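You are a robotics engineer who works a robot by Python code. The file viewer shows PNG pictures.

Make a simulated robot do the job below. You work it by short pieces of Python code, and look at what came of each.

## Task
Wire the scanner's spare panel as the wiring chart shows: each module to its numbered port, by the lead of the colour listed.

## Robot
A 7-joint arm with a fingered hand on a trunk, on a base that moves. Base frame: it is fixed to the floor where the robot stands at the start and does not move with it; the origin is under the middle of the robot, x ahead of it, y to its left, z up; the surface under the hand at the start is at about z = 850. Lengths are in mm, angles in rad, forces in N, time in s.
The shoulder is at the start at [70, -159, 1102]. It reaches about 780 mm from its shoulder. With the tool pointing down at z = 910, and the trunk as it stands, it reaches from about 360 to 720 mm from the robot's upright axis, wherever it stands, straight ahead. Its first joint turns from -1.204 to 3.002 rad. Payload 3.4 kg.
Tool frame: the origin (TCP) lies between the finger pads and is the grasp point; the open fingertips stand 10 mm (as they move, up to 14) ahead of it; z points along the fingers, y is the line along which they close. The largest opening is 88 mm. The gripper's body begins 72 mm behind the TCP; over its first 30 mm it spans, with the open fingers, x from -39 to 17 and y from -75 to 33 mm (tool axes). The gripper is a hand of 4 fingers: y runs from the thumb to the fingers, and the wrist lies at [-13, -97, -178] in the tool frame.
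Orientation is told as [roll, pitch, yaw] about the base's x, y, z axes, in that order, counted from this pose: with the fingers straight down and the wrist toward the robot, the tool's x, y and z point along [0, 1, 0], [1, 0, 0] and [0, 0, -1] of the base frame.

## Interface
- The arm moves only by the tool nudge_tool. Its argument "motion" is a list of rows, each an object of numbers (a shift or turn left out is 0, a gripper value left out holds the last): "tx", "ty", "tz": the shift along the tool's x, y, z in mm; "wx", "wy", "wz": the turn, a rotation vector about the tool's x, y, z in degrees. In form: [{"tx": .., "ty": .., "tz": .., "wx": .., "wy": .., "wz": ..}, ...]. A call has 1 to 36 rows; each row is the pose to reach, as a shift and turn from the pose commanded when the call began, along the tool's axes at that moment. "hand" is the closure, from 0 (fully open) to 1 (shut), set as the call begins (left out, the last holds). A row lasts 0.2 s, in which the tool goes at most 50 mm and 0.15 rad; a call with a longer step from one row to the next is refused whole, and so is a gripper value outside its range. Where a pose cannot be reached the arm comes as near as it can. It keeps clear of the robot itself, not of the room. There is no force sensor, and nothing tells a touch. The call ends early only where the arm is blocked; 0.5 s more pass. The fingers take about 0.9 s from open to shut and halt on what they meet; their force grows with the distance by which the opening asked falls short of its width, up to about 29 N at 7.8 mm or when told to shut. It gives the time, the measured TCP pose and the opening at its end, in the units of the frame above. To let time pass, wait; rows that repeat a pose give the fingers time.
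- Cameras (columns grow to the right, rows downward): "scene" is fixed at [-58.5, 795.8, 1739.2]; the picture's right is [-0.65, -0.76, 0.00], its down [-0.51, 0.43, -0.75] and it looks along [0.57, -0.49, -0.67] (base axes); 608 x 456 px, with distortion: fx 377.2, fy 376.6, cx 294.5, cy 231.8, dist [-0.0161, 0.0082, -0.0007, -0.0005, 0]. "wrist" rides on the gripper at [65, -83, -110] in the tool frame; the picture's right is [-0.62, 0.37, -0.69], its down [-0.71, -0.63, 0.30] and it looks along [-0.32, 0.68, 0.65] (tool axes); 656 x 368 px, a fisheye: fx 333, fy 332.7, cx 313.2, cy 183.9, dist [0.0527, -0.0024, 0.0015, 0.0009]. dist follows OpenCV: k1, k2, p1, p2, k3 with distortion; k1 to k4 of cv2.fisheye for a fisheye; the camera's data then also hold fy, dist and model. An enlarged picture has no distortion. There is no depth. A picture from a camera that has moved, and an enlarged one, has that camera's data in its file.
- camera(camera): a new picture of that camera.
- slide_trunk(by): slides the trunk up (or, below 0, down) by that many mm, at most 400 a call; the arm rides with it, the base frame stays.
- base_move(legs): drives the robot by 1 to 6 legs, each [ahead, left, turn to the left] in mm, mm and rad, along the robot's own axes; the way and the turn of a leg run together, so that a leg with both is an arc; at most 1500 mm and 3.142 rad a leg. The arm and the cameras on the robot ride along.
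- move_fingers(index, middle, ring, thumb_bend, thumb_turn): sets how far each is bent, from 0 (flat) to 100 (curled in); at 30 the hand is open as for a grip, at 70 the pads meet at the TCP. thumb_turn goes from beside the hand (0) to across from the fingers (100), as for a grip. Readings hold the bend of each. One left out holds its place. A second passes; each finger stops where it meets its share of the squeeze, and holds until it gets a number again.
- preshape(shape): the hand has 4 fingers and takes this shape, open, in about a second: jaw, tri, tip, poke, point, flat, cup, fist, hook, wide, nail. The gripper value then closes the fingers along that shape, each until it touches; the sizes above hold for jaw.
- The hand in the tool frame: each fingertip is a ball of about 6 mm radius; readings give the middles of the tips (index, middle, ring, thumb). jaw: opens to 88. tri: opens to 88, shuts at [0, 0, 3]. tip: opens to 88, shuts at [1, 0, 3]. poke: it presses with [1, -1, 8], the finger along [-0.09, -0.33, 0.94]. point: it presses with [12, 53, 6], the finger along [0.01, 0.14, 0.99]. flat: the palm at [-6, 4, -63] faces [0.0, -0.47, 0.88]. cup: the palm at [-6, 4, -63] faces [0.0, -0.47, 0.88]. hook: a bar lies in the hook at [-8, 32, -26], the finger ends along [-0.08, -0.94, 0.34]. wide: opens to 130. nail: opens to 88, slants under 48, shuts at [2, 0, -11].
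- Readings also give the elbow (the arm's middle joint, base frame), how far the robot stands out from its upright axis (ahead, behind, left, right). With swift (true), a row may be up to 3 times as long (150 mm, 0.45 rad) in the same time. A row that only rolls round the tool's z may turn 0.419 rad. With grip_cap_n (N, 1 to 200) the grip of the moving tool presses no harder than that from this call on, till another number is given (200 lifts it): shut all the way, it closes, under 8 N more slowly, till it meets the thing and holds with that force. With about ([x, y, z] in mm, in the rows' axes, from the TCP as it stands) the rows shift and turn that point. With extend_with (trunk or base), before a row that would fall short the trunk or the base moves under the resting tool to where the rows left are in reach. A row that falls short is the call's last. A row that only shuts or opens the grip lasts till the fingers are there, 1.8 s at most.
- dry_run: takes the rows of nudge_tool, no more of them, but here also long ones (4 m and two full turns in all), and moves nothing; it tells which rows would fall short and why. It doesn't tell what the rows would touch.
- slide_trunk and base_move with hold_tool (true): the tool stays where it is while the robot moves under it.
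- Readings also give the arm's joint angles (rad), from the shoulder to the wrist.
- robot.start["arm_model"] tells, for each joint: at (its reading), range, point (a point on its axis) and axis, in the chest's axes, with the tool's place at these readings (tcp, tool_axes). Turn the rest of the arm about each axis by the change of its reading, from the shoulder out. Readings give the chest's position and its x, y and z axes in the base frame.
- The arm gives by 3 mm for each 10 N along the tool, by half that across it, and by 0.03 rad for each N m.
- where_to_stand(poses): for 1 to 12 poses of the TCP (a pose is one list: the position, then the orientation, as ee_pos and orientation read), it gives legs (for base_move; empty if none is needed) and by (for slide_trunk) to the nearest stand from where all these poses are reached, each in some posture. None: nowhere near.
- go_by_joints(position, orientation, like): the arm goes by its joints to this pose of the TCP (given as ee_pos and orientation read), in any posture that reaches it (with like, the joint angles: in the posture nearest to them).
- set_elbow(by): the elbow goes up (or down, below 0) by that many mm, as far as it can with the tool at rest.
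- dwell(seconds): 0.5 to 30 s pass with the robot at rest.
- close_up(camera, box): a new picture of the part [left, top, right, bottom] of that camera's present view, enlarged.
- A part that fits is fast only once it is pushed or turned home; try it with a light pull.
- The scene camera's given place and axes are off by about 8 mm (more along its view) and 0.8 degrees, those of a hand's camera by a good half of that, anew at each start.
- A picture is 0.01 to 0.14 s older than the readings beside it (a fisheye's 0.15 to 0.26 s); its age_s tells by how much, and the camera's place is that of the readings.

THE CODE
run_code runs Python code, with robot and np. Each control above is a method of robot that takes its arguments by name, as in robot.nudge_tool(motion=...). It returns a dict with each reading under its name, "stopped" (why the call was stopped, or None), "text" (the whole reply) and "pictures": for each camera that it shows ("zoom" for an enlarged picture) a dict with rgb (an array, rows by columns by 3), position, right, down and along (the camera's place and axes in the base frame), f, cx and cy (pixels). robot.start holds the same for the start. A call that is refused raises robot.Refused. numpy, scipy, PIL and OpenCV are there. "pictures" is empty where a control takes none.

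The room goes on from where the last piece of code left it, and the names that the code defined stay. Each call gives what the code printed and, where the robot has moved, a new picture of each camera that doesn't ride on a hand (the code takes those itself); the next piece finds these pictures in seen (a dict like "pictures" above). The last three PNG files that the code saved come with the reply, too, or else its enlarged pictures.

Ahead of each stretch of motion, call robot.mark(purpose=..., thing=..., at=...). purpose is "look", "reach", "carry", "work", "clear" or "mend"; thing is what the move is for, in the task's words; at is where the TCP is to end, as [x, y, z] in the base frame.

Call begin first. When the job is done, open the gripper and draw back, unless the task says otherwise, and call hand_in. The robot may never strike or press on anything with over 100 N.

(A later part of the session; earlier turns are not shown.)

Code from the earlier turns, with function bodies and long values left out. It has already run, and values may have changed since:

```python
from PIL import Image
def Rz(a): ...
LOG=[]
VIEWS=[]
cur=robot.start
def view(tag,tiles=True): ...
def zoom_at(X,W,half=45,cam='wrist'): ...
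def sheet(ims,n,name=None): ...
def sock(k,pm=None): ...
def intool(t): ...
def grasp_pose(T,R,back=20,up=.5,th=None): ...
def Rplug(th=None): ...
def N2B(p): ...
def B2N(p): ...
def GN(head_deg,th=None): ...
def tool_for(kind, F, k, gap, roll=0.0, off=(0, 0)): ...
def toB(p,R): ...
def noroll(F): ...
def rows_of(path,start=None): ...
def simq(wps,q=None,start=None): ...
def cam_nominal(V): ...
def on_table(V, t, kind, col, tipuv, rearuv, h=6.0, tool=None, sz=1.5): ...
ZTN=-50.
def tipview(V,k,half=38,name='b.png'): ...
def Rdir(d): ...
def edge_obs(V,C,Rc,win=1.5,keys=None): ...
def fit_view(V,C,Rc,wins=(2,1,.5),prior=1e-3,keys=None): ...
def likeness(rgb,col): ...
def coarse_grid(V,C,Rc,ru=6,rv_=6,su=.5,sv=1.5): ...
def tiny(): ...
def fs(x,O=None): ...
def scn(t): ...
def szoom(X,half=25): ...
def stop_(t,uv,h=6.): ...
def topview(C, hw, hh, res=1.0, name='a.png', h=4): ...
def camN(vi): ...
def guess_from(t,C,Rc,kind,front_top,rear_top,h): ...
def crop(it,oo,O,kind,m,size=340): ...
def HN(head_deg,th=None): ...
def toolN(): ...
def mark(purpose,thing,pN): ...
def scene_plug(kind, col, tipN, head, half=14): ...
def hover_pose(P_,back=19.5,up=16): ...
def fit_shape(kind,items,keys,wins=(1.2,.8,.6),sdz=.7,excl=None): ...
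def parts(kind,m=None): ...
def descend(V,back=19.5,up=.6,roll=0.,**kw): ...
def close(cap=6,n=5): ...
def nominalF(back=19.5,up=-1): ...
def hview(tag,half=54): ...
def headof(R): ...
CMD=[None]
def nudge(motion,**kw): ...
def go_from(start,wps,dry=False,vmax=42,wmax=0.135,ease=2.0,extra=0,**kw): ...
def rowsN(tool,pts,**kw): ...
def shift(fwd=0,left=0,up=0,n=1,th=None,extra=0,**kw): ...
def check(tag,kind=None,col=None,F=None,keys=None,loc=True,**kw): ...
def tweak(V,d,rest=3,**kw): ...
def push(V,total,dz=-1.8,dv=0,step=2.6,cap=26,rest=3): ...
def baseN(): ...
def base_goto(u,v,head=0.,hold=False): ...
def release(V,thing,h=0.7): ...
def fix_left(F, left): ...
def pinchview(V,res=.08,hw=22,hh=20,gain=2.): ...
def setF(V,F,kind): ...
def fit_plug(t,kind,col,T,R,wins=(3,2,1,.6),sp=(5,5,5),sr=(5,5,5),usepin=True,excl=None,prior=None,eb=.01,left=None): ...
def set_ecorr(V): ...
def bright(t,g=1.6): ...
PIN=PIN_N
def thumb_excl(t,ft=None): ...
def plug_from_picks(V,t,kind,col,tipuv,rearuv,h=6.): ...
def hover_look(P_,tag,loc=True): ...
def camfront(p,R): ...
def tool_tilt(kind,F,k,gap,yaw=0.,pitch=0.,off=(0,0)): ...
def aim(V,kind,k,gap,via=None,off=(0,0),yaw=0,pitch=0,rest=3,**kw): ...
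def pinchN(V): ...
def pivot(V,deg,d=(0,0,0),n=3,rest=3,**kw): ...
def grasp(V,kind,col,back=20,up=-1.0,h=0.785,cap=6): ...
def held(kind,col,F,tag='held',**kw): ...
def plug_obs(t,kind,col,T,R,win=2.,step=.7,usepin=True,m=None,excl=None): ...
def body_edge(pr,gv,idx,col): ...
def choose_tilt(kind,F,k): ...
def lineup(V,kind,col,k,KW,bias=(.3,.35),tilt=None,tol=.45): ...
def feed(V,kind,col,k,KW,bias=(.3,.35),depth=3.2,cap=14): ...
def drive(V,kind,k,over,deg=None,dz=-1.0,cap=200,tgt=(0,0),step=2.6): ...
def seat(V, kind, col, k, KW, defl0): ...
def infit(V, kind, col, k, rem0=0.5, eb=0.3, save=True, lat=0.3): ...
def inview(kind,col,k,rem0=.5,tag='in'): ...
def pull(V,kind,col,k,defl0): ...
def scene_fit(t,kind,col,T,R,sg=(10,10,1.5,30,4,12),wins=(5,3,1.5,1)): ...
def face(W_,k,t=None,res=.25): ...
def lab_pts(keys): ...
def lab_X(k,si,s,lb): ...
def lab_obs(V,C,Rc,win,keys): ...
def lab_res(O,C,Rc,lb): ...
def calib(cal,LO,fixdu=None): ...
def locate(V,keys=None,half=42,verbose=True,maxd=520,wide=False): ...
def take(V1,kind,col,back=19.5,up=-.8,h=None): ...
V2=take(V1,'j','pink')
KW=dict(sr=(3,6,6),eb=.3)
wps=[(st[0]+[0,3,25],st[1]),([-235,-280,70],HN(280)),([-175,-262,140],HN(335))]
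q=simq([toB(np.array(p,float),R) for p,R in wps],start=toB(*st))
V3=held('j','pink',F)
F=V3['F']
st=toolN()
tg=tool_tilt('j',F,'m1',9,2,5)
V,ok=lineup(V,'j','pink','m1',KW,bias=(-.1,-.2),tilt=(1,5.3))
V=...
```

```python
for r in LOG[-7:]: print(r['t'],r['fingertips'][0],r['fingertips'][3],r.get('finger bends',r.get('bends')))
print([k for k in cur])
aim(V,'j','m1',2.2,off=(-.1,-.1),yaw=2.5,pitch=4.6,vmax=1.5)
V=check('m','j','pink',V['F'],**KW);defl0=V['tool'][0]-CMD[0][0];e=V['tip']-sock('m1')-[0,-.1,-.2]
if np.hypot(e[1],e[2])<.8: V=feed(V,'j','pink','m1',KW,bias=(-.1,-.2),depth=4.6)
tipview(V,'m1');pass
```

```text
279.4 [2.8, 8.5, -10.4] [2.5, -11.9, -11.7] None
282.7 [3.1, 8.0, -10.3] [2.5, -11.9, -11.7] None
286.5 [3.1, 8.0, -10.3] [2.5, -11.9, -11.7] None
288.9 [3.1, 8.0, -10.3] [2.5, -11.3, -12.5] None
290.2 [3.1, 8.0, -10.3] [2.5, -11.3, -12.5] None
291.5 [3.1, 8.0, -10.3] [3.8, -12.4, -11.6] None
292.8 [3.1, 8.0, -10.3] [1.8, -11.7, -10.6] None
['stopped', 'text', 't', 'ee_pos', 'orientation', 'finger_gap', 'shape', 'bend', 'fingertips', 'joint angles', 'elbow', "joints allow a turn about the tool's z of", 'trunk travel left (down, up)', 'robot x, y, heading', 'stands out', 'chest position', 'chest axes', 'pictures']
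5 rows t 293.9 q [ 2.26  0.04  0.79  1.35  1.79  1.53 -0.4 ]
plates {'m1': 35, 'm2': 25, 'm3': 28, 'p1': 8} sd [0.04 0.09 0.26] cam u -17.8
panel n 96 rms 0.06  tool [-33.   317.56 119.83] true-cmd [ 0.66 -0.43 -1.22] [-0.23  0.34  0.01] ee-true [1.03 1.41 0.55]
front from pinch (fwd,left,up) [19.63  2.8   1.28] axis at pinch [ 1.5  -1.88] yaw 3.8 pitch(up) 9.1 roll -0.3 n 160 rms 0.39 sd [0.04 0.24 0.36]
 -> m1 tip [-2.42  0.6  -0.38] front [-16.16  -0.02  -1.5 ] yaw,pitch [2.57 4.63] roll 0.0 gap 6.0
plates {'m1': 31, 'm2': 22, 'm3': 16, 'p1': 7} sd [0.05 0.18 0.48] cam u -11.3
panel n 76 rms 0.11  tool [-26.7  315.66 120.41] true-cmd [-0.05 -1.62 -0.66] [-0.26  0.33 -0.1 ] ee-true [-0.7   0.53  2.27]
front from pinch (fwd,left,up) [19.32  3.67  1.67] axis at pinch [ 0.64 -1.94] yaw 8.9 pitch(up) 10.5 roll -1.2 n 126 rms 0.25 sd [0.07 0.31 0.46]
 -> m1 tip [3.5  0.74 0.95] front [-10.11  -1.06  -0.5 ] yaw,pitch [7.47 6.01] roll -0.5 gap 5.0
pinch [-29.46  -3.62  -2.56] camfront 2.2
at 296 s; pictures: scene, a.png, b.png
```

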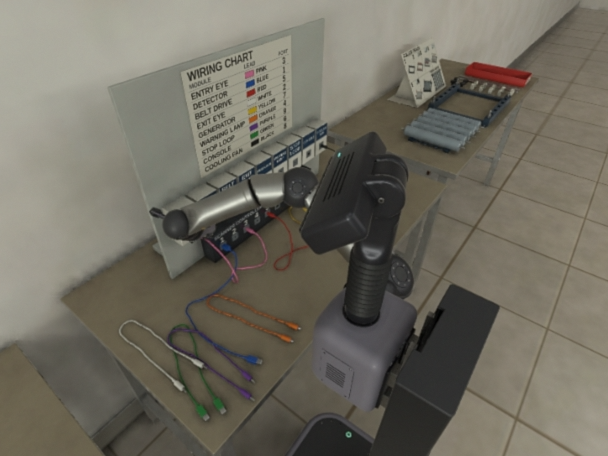

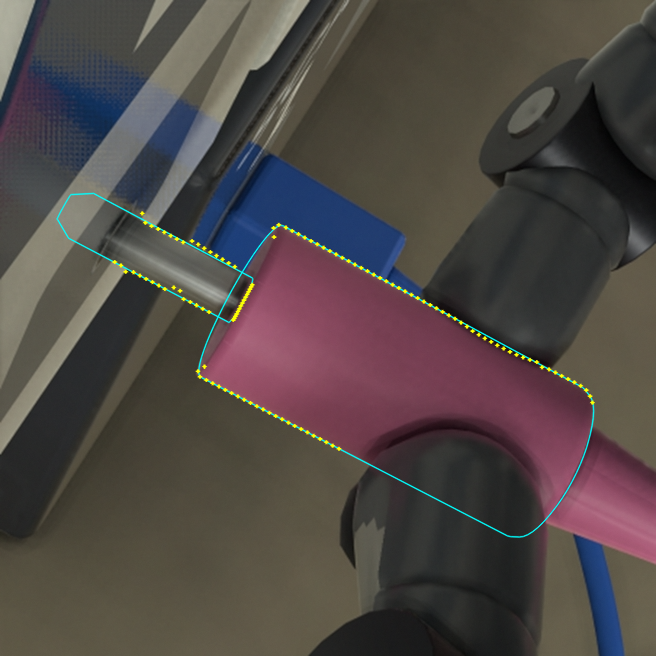

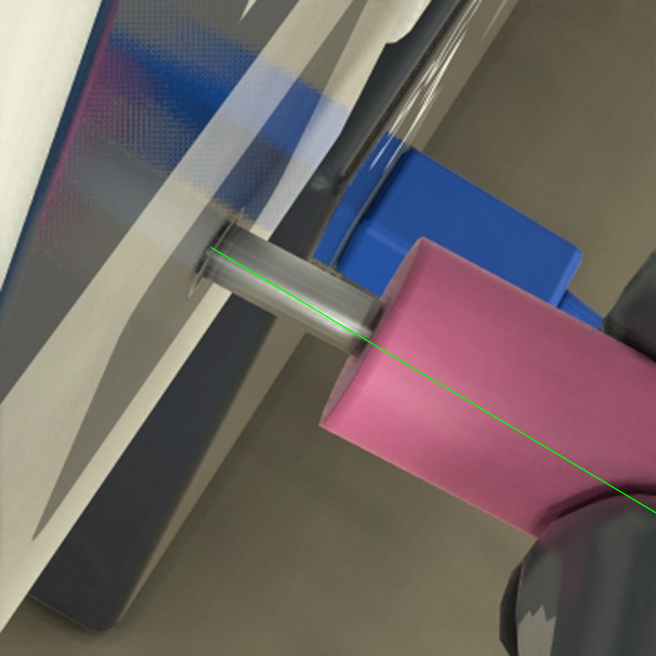

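```python
Fg=drive(V,'j','m1',8.5,deg=6.5,tgt=(.2,0));V=inview('j','pink','m1',1.0);print('defl',V['tool'][0]-CMD[0][0]-defl0,cur['finger_gap']);tipview(V,'m1');pass
```

```text
pivot 6.5 push 18.6
plates {'m1': 26, 'm2': 24, 'm3': 19, 'p1': 7} sd [0.05 0.18 0.56] cam u -12.1
panel n 76 rms 0.15  tool [-13.17 319.01 122.48] true-cmd [-6.13 -2.1  -0.65] [-0.3   0.24 -0.31] ee-true [-0.28  2.21  2.3 ]
in in-socket fit: front [-0.41 -0.03 -0.11] yaw,pitch [0.27 0.12] n 73 rms 0.31 eb -0.12 fwd 16.9
defl [-6.79 -1.67  0.57] 3.7
at 299 s; pictures: scene, a.png, b.png
```

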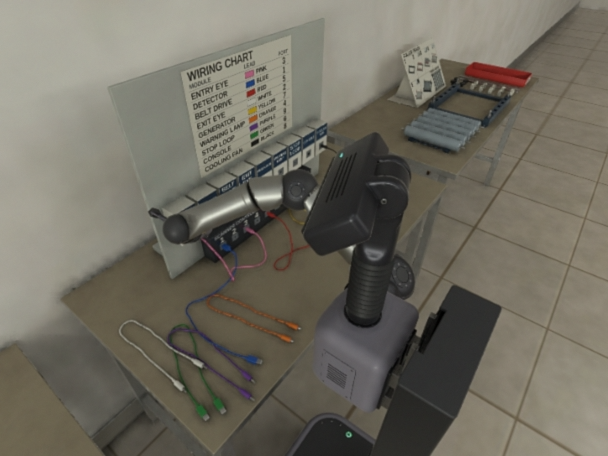

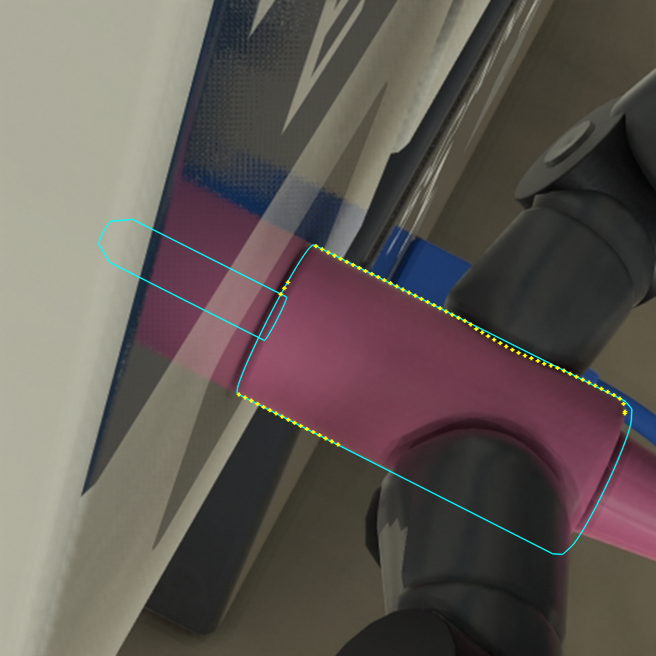

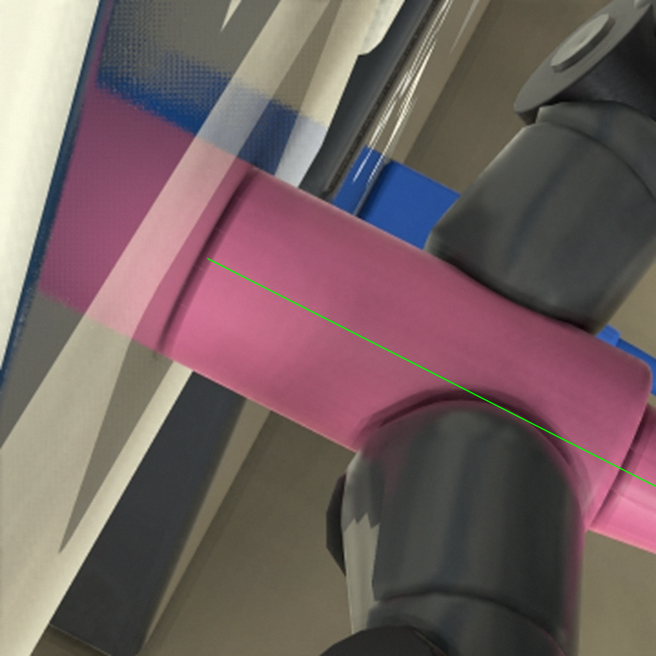

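```python
V=pull(V,'j','pink','m1',defl0);tipview(V,'m1',name='a.png');Vm1=V
topview([-220,380],300,220,.6,'b.png',h=3)
Pu=scene_plug('j','purple',(-410,510),180);Image.fromarray(Pu['im']).save('c.png');print(cur['stands out'])
```

```text
plates {'m1': 27, 'm2': 26, 'm3': 25, 'p1': 8} sd [0.05 0.13 0.41] cam u -14.1
panel n 86 rms 0.12  tool [-14.6  318.76 122.07] true-cmd [ 1.22 -0.63 -1.58] [-0.28  0.2  -0.  ] ee-true [-0.4   1.73  1.91]
pull in-socket fit: front [-0.49  0.02 -0.08] yaw,pitch [-0.02  0.16] n 77 rms 0.42 eb -0.01 fwd 18.2
after pull: gap 0.49 defl [ 0.55 -0.2  -0.37]
purple front [-396.88  511.57  -44.  ] head -177.8 n 72
[616.0, 245.0, 264.0, 265.0]
at 300 s; pictures: scene, a.png, b.png, c.png
```

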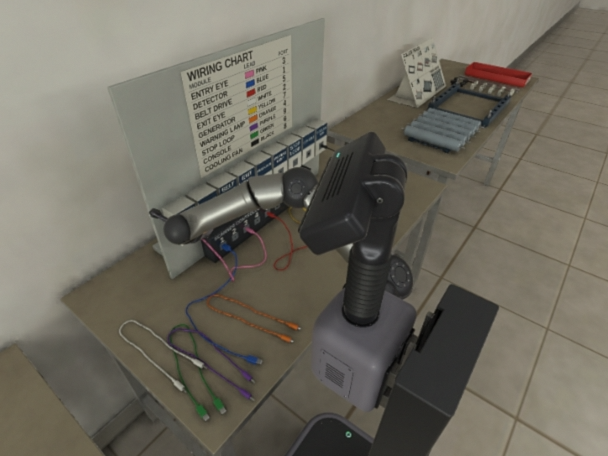

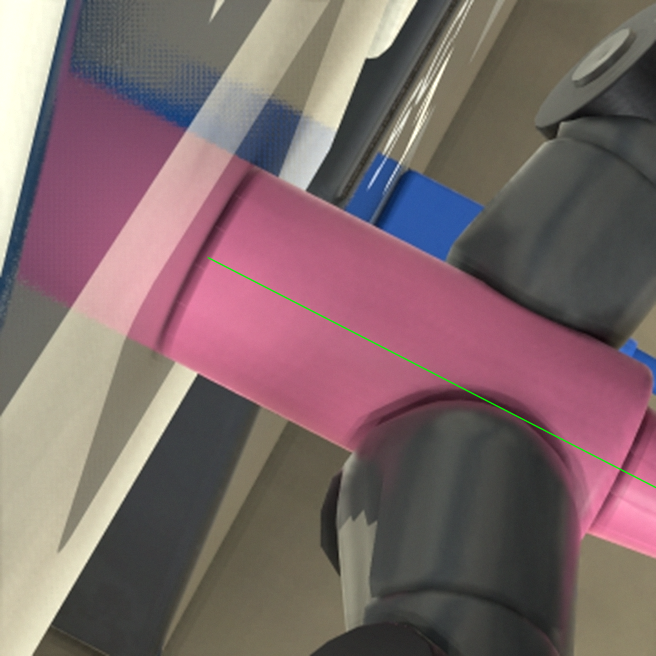

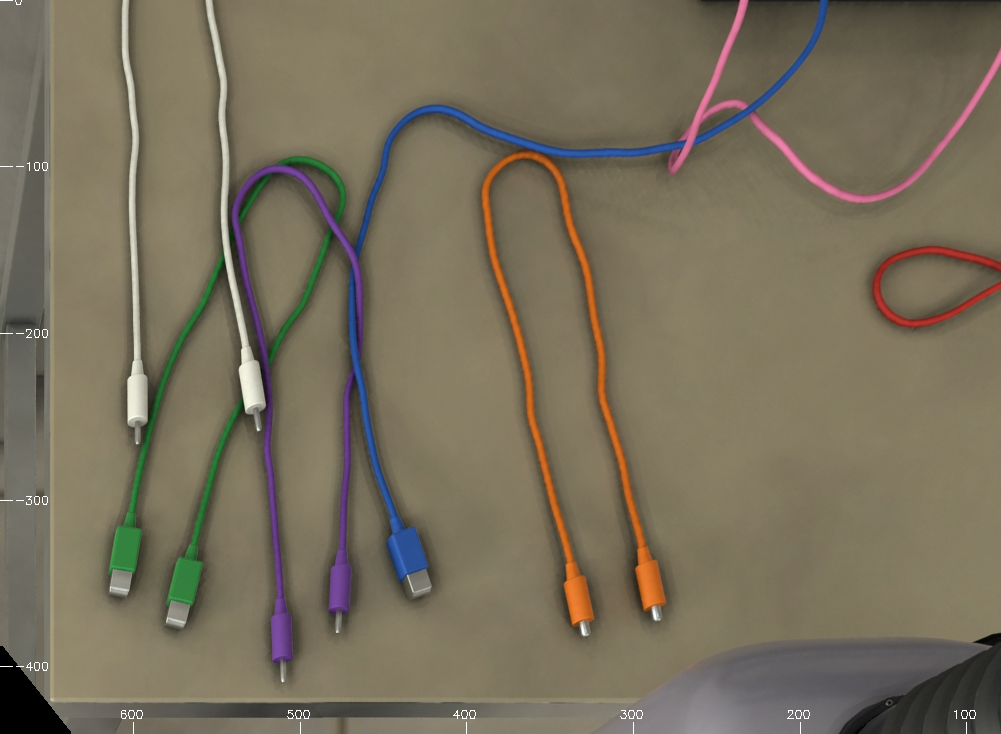

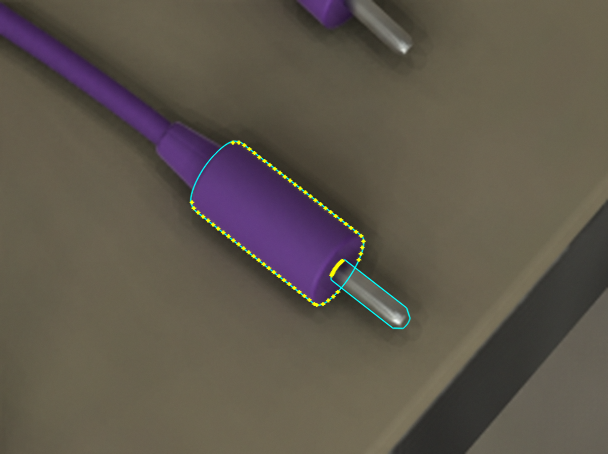

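```python
set_ecorr(Vm1);st=Vm1['tool'];hv=hover_pose(Pu,19.5,17)
wps=[(st[0]+[-10,0,20],st[1]),([-120,335,150],HN(-22)),([-265,420,95],HN(-95)),(hv[0]+[8,-12,35],HN(-160)),hv]
q=simq([toB(np.array(p,float),R) for p,R in wps],start=toB(*st));print(q[::3],q[-1]);print(len(q))
go_from(st,wps,dry=True,wmax=.145,vmax=45);tiny()
```

```text
[[ 2.26  0.06  0.8   1.36  1.69  1.51 -0.31  0.  ]
 [ 2.32  0.04  0.94  1.49  1.91  1.82  0.03  0.  ]
 [ 2.28 -0.04  0.98  1.42  2.19  1.99  0.44  0.03]
 [ 2.23 -0.13  0.95  1.31  2.51  1.99  0.81  7.57]
 [ 2.04 -0.07  1.11  1.27  2.61  1.97  1.33  0.  ]
 [ 1.87  0.04  1.28  1.4   2.62  1.76  1.81  0.  ]
 [ 1.74  0.17  1.36  1.61  2.54  1.41  2.21  0.  ]
 [ 1.67  0.27  1.32  1.84  2.4   0.99  2.56  0.  ]
 [ 1.73  0.3   1.13  2.01  2.28  0.54  2.86  0.  ]] [1.76 0.29 1.09 2.03 2.29 0.48 2.88 0.  ]
26
24 every row is in reach
at 300 s; pictures: scene, a.png
```

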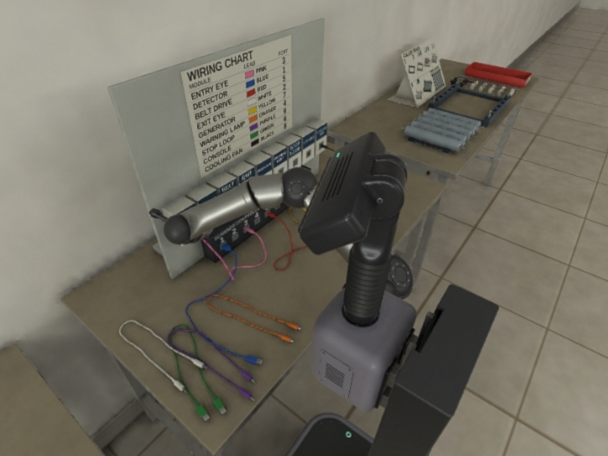

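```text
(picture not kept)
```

```python
release(Vm1,'pink lead',0.68)
mark('reach','purple lead',hv[0]);go_from(st,wps,extra=4,wmax=.145,vmax=45)
V1=hover_look(Pu,'purple');Image.fromarray(np.asarray(V1['W']['rgb']).astype(np.uint8)).save('b.png');print(toolN()[0]-CMD[0][0])
```

```text
28 rows t 307.2 q [1.81 0.27 1.06 2.03 2.4  0.45 2.79]
front from pinch (fwd,left,up) [ 17.67  -1.08 -19.03] axis at pinch [ -1.03 -18.91] yaw -0.2 pitch(up) -0.4 roll 0.4 n 154 rms 0.15 sd [0.04 0.21 0.34]
plug by readings [-395.34  511.93  -44.97] expected [-396.88  511.57  -44.  ]
[ 0.42 -2.24 -0.21]
at 307 s; pictures: scene, a.png, b.png
```

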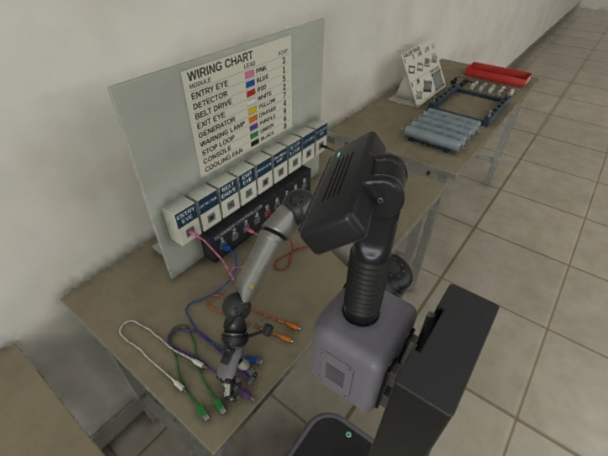

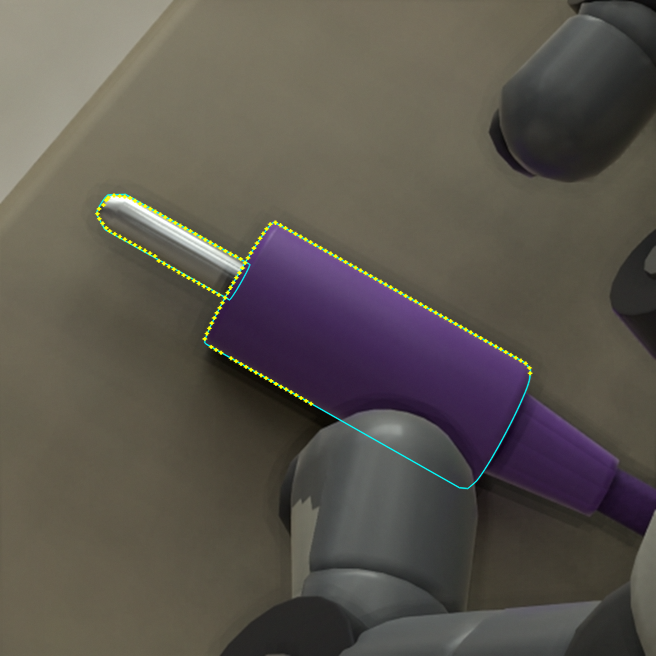

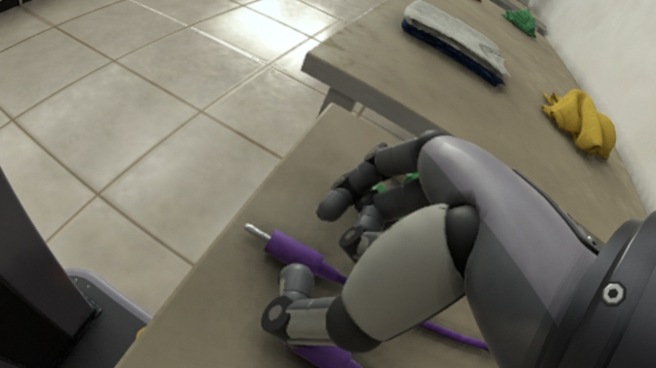

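```python
V2=take(V1,'j','purple')
```

```text
6 rows t 308.7 q [1.77 0.24 1.03 2.   2.38 0.43 2.77]
front from pinch (fwd,left,up) [19.07  3.09 -0.84] axis at pinch [ 2.03 -0.79] yaw 3.2 pitch(up) -0.1 roll 0.0 n 155 rms 0.27 sd [0.04 0.18 0.28]
gap 6.9 [2.3, 7.5, -8.9] [2.8, -12.6, -12.3] read-cmd [ 0.15 -1.83  1.58]
at 310 s; pictures: scene, a.png
```

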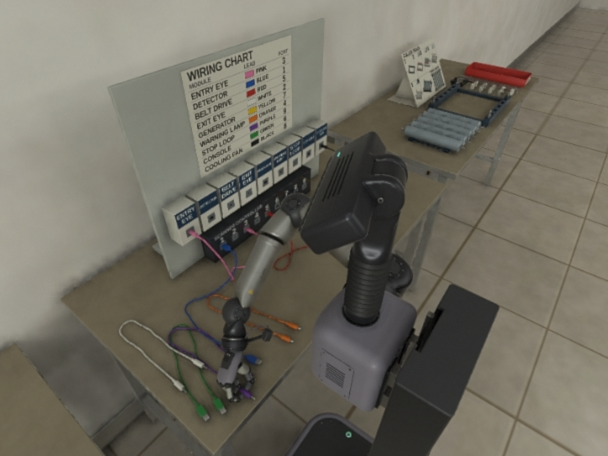

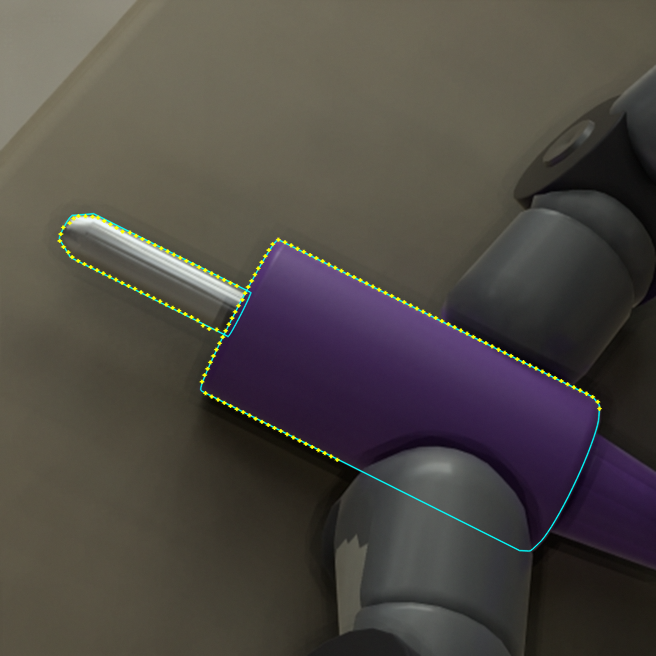

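```python
KW=dict(sr=(3,6,6),eb=.3);st=toolN();F=V2['F']
wps=[(st[0]+[0,0,25],st[1]),([-345,475,45],HN(207)),([-280,350,100],HN(255)),([-250,240,100],HN(290))]
q=simq([toB(np.array(p,float),R) for p,R in wps],start=toB(*st));print(q[::4])
mark('carry','purple lead',sock('p9')+[-40,0,-10]);go_from(st,wps,wmax=.145,vmax=36,grip_cap_n=10,extra=1)
V3=held('j','purple',F);topview([-220,380],300,220,.6,'b.png',h=3);pass
```

```text
[[1.79 0.26 1.04 2.01 2.39 0.44 2.79 0.  ]
 [1.74 0.33 1.37 1.79 2.49 1.15 2.48 0.  ]
 [1.78 0.3  1.43 1.6  2.54 1.71 2.07 0.  ]
 [1.95 0.35 1.26 1.65 2.45 1.98 1.52 0.  ]
 [2.21 0.42 0.99 1.86 2.29 1.95 1.01 0.  ]]
17 rows t 314.3 q [2.15 0.45 1.06 1.85 2.26 2.   1.05]
front from pinch (fwd,left,up) [20.1   2.14  0.76] axis at pinch [ 2.04 -1.98] yaw 0.3 pitch(up) 7.8 roll 0.2 n 153 rms 0.19 sd [0.03 0.2  0.29]
at 315 s; pictures: scene, a.png, b.png
```

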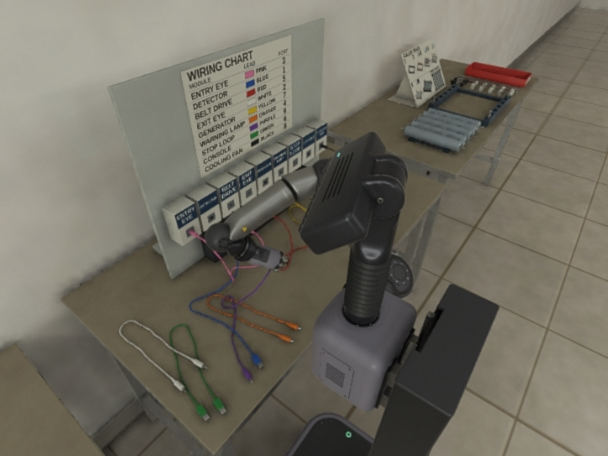

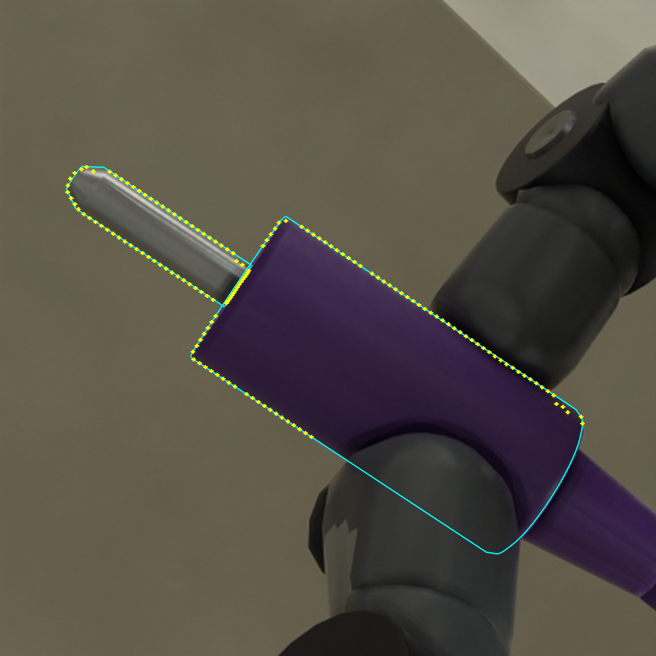

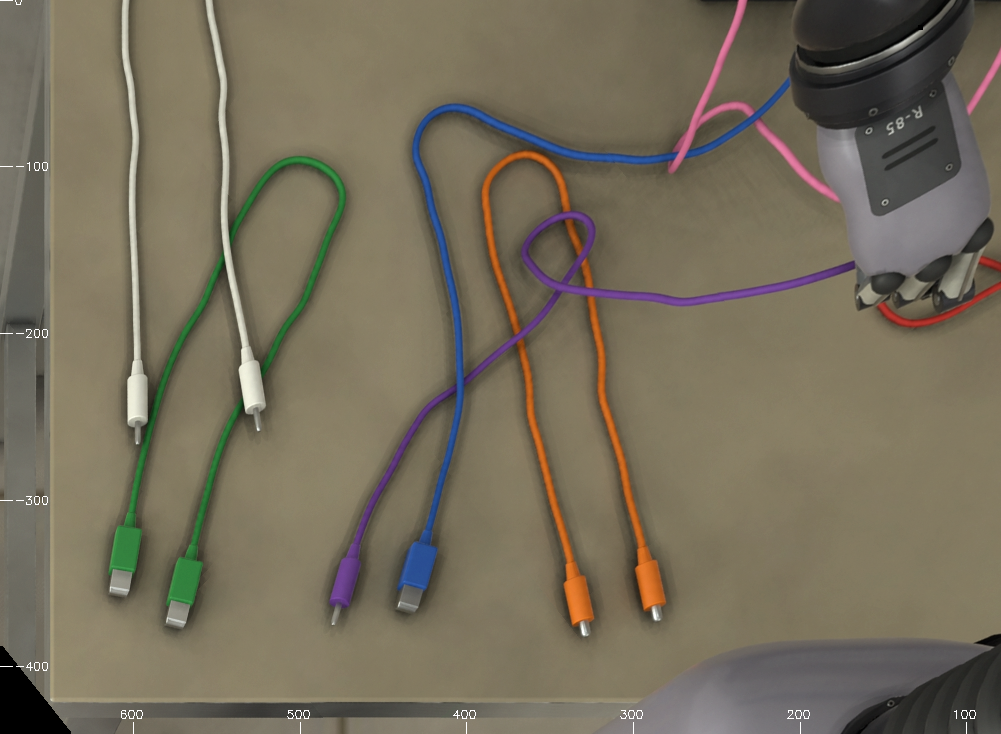

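```python
base_goto(-600,-65)
V3=held('j','purple',V3['F']);topview([-220,180],400,220,.7,'b.png',h=3);pass
```

```text
base (array([-604.85,  -61.3 ]), np.float64(-0.011065678443380633)) tool [-240.   -198.02   98.17]
front from pinch (fwd,left,up) [19.48  2.3   0.07] axis at pinch [ 2.18 -1.75] yaw 0.4 pitch(up) 5.3 roll 0.2 n 140 rms 0.29 sd [0.03 0.25 0.38]
at 318 s; pictures: scene, a.png, b.png
```

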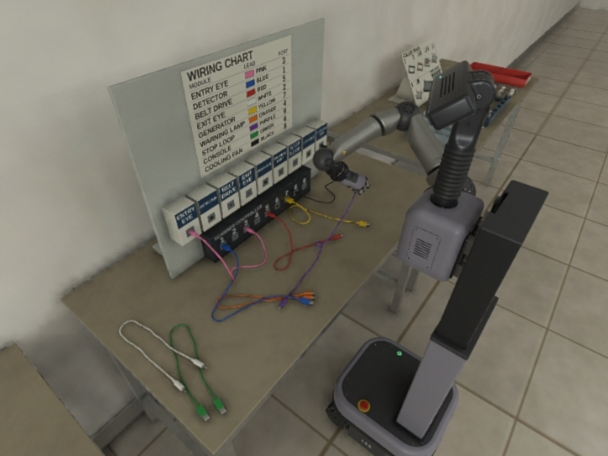

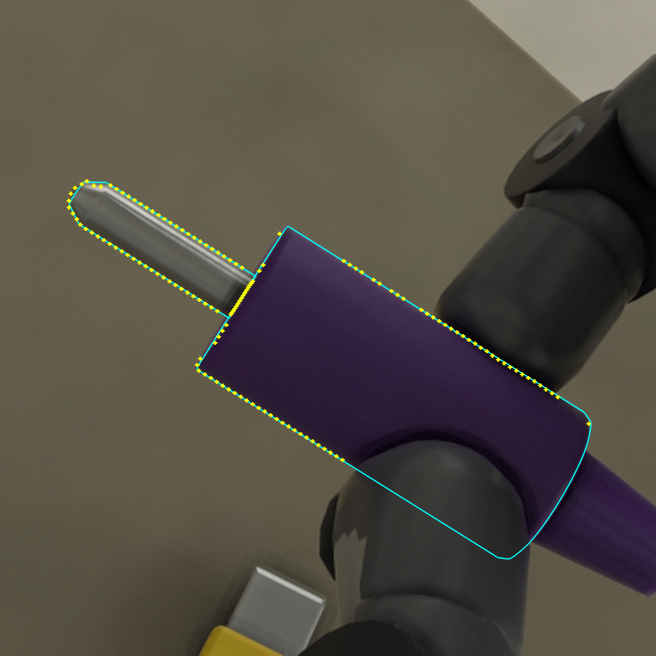

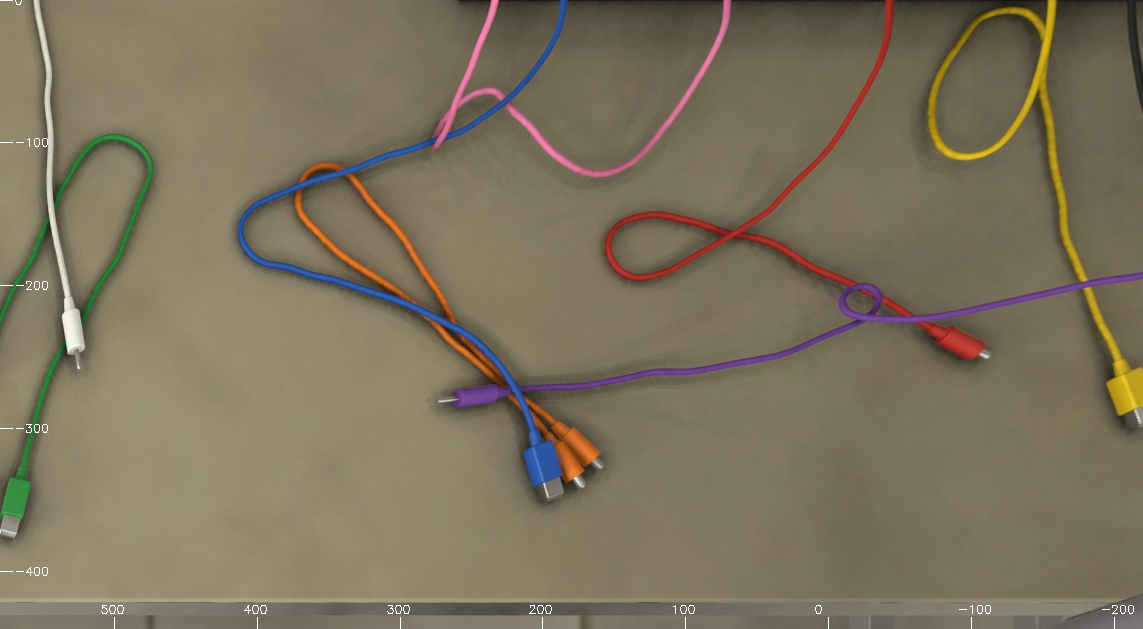

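```python
t=szoom([-290,205,ZTN+6],22);Image.fromarray(bright(t,1.5)).resize((1216,908),Image.LANCZOS).save('a.png')
t2=szoom([-235,40,ZTN+30],32);Image.fromarray(bright(t2,1.5)).save('b.png')
Image.fromarray(np.asarray(V3['W']['rgb']).astype(np.uint8)).save('c.png')
```

```text
at 318 s; pictures: a.png, b.png, c.png
```

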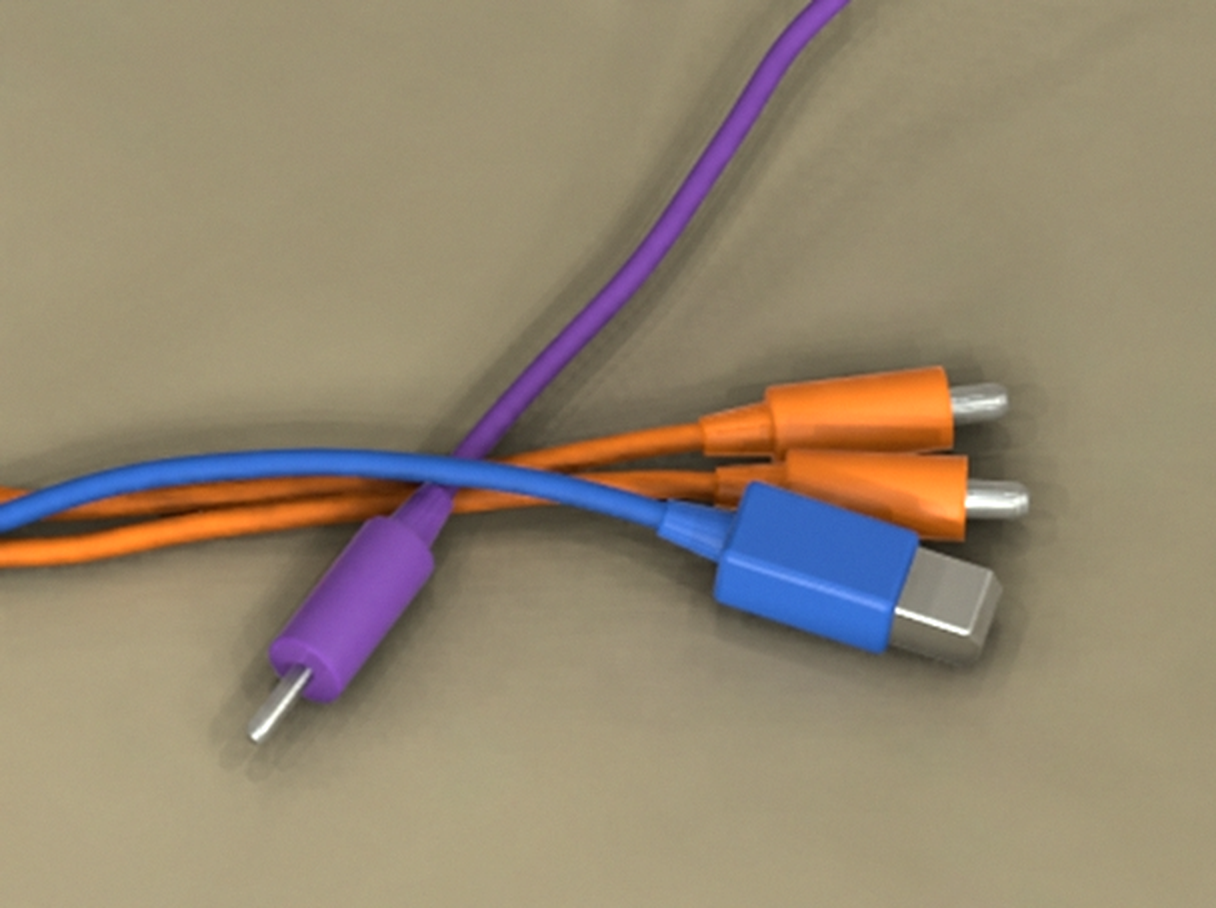

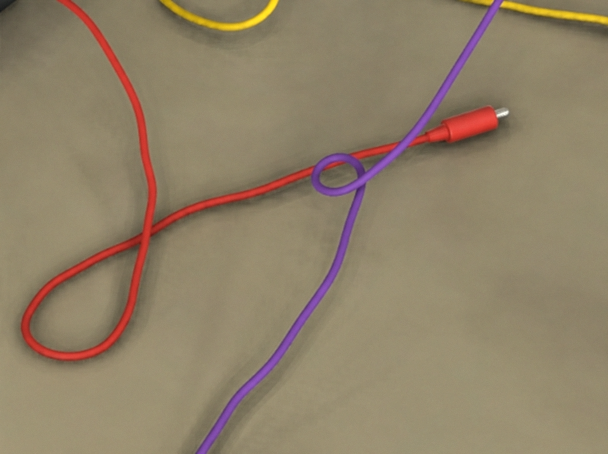

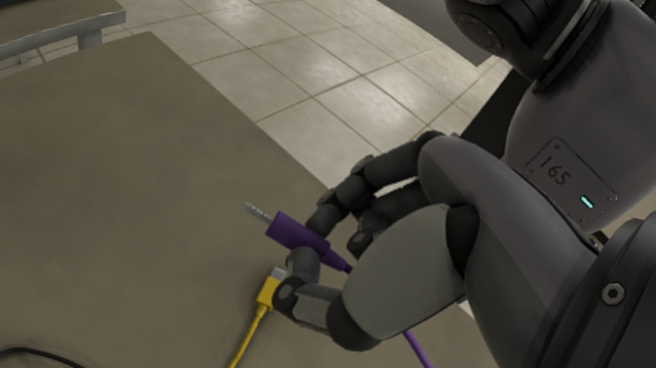

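```python
F=V3['F'];st=toolN();y,pt=choose_tilt('j',F,'p9');print(y,pt);tg=tool_tilt('j',F,'p9',10,1,2)
wps=[([-140,-210,45],HN(340)),(tg[0]+[-25,0,4],tg[1]),tg]
mark('carry','purple lead',tg[0]);go_from(st,wps,extra=4,wmax=.135,vmax=30)
V=check('m','j','purple',F,**KW);tipview(V,'p9');topview([-220,100],350,220,.7,'c.png',h=3);pass
```

```text
1.2 2
17 rows t 321.4 q [ 2.11  0.31  0.66  1.71  1.41  1.31 -0.15]
panel n 39 rms 0.18 POOR tool [ -42.26 -217.17   -9.17] true-cmd [-2.14  1.55  1.3 ] [ 0.22 -0.14 -0.21] ee-true [2.   2.03 1.55]
front from pinch (fwd,left,up) [19.83  0.94 -0.51] axis at pinch [ 2.45 -3.41] yaw -4.4 pitch(up) 8.3 roll 0.7 n 129 rms 0.49 sd [0.04 0.2  0.3 ]
 -> p9 tip [-11.91  -1.09   1.49] front [-25.62  -0.14   0.26] yaw,pitch [-3.91  5.09] roll 0.7 gap 5.0
at 325 s; pictures: scene, a.png, b.png, c.png
```

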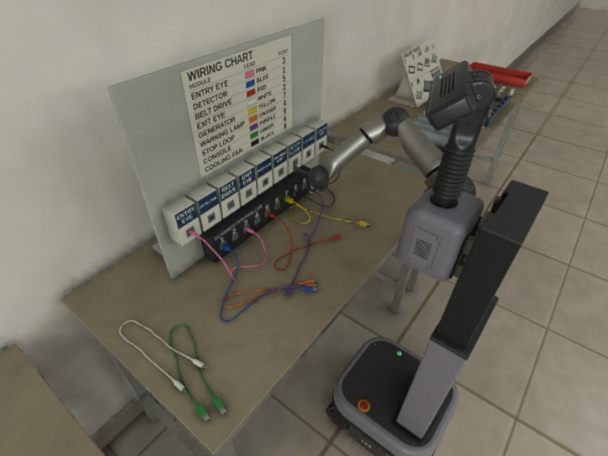

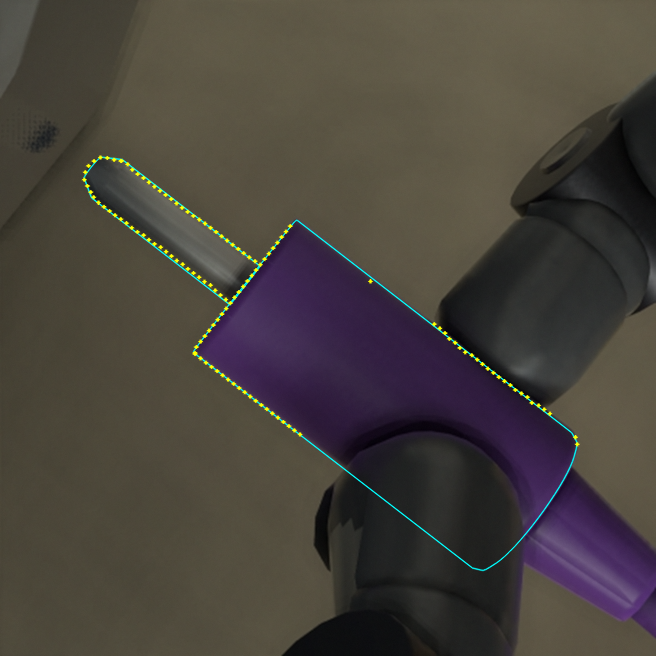

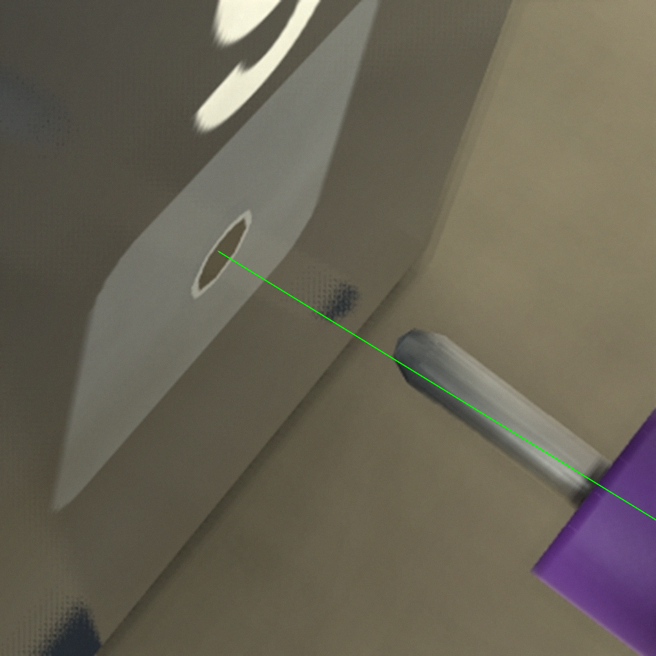

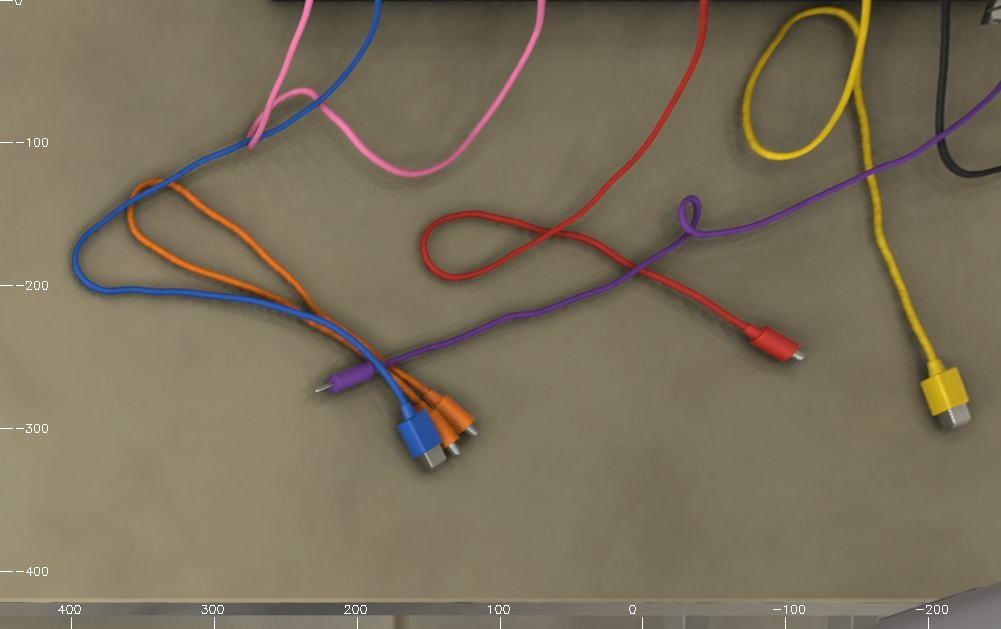

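```python
V=check('m','j','purple',V['F'],**KW);print(cur['fingertips'],set(V['O']['k']),np.sqrt(np.diag(V['cov'])))
sheet([bright(V3['h'],2.6),bright(VIEWS[-2]['h'],2.6),bright(V['h'],2.6)],3,'b.png');Image.fromarray(np.asarray(V['W']['rgb']).astype(np.uint8)).save('c.png')
```

```text
panel n 37 rms 0.20 POOR tool [ -42.31 -217.21   -9.17] true-cmd [-2.18  1.51  1.3 ] [ 0.2  -0.15 -0.22] ee-true [2.04 2.07 1.55]
front from pinch (fwd,left,up) [19.86  0.38 -4.3 ] axis at pinch [ 1.05 -6.83] yaw -1.9 pitch(up) 7.3 roll 0.4 n 147 rms 0.58 sd [0.03 0.27 0.42]
 -> p9 tip [-12.09  -1.1   -2.53] front [-25.85  -0.73  -3.52] yaw,pitch [-1.51  4.1 ] roll 0.5 gap 5.0
[[2.7, 7.2, -10.3], [-6.5, -1.7, -47.2], [-21.3, -3.8, -54.2], [3.7, -12.5, -11.6]] {np.str_('p9'), np.str_('p8')} [0.12 0.21 0.28 0.42 0.12 0.12]
at 325 s; pictures: a.png, b.png, c.png
```

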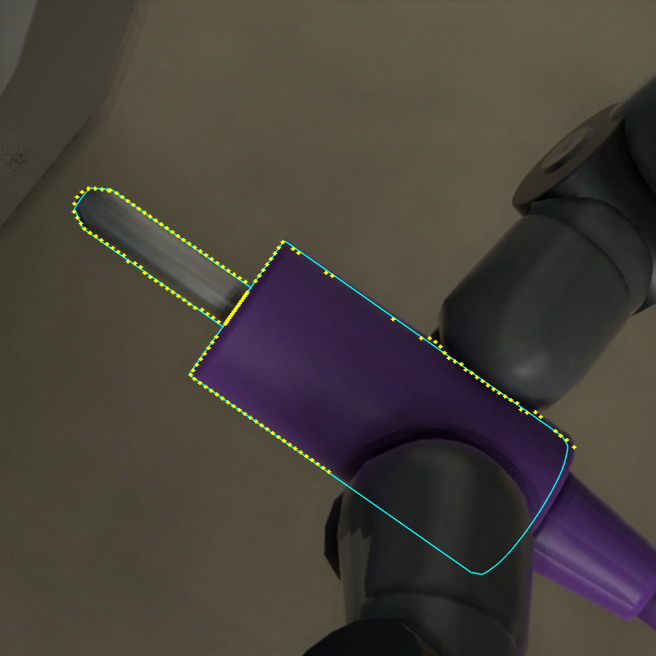

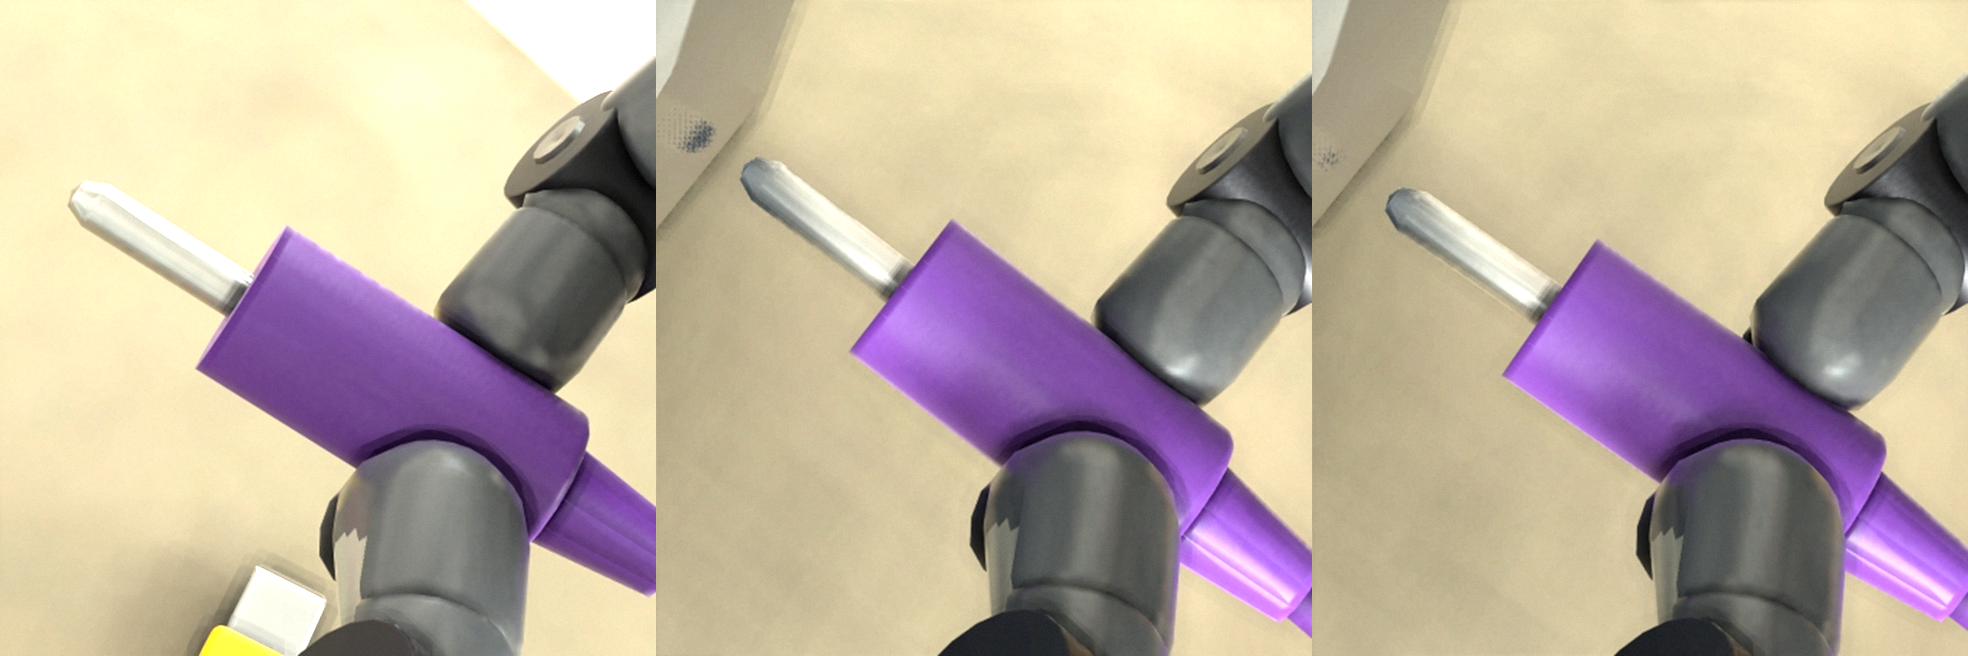

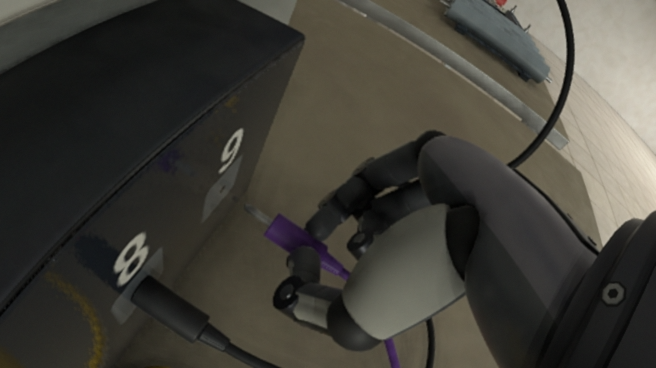

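```python
set_ecorr(V);st=V['tool'];g=grasp_pose(np.array([-168,-252,ZTN+6]),Rz(np.radians(335)),20,3.5)
mark('mend','purple lead',g[0])
go_from(st,[(st[0]+[-45,-8,0],HN(352)),(g[0]+[0,0,22],g[1]),g],vmax=26,extra=1)
shift(0,0,0,hand=.75,extra=3)
V2=view('pu2',False);V2['toolE']=toolN();V2['h']=zoom_at(PIN+Rplug()@[9,0,-3],intool(V2['W']),70);Image.fromarray(bright(V2['h'])).save('b.png')
topview([-220,20],350,220,.7,'c.png',h=3);pass
```

```text
10 rows t 327.3 q [2.11 0.34 0.61 2.08 1.54 1.48 0.54]
at 329 s; pictures: scene, b.png, c.png
```

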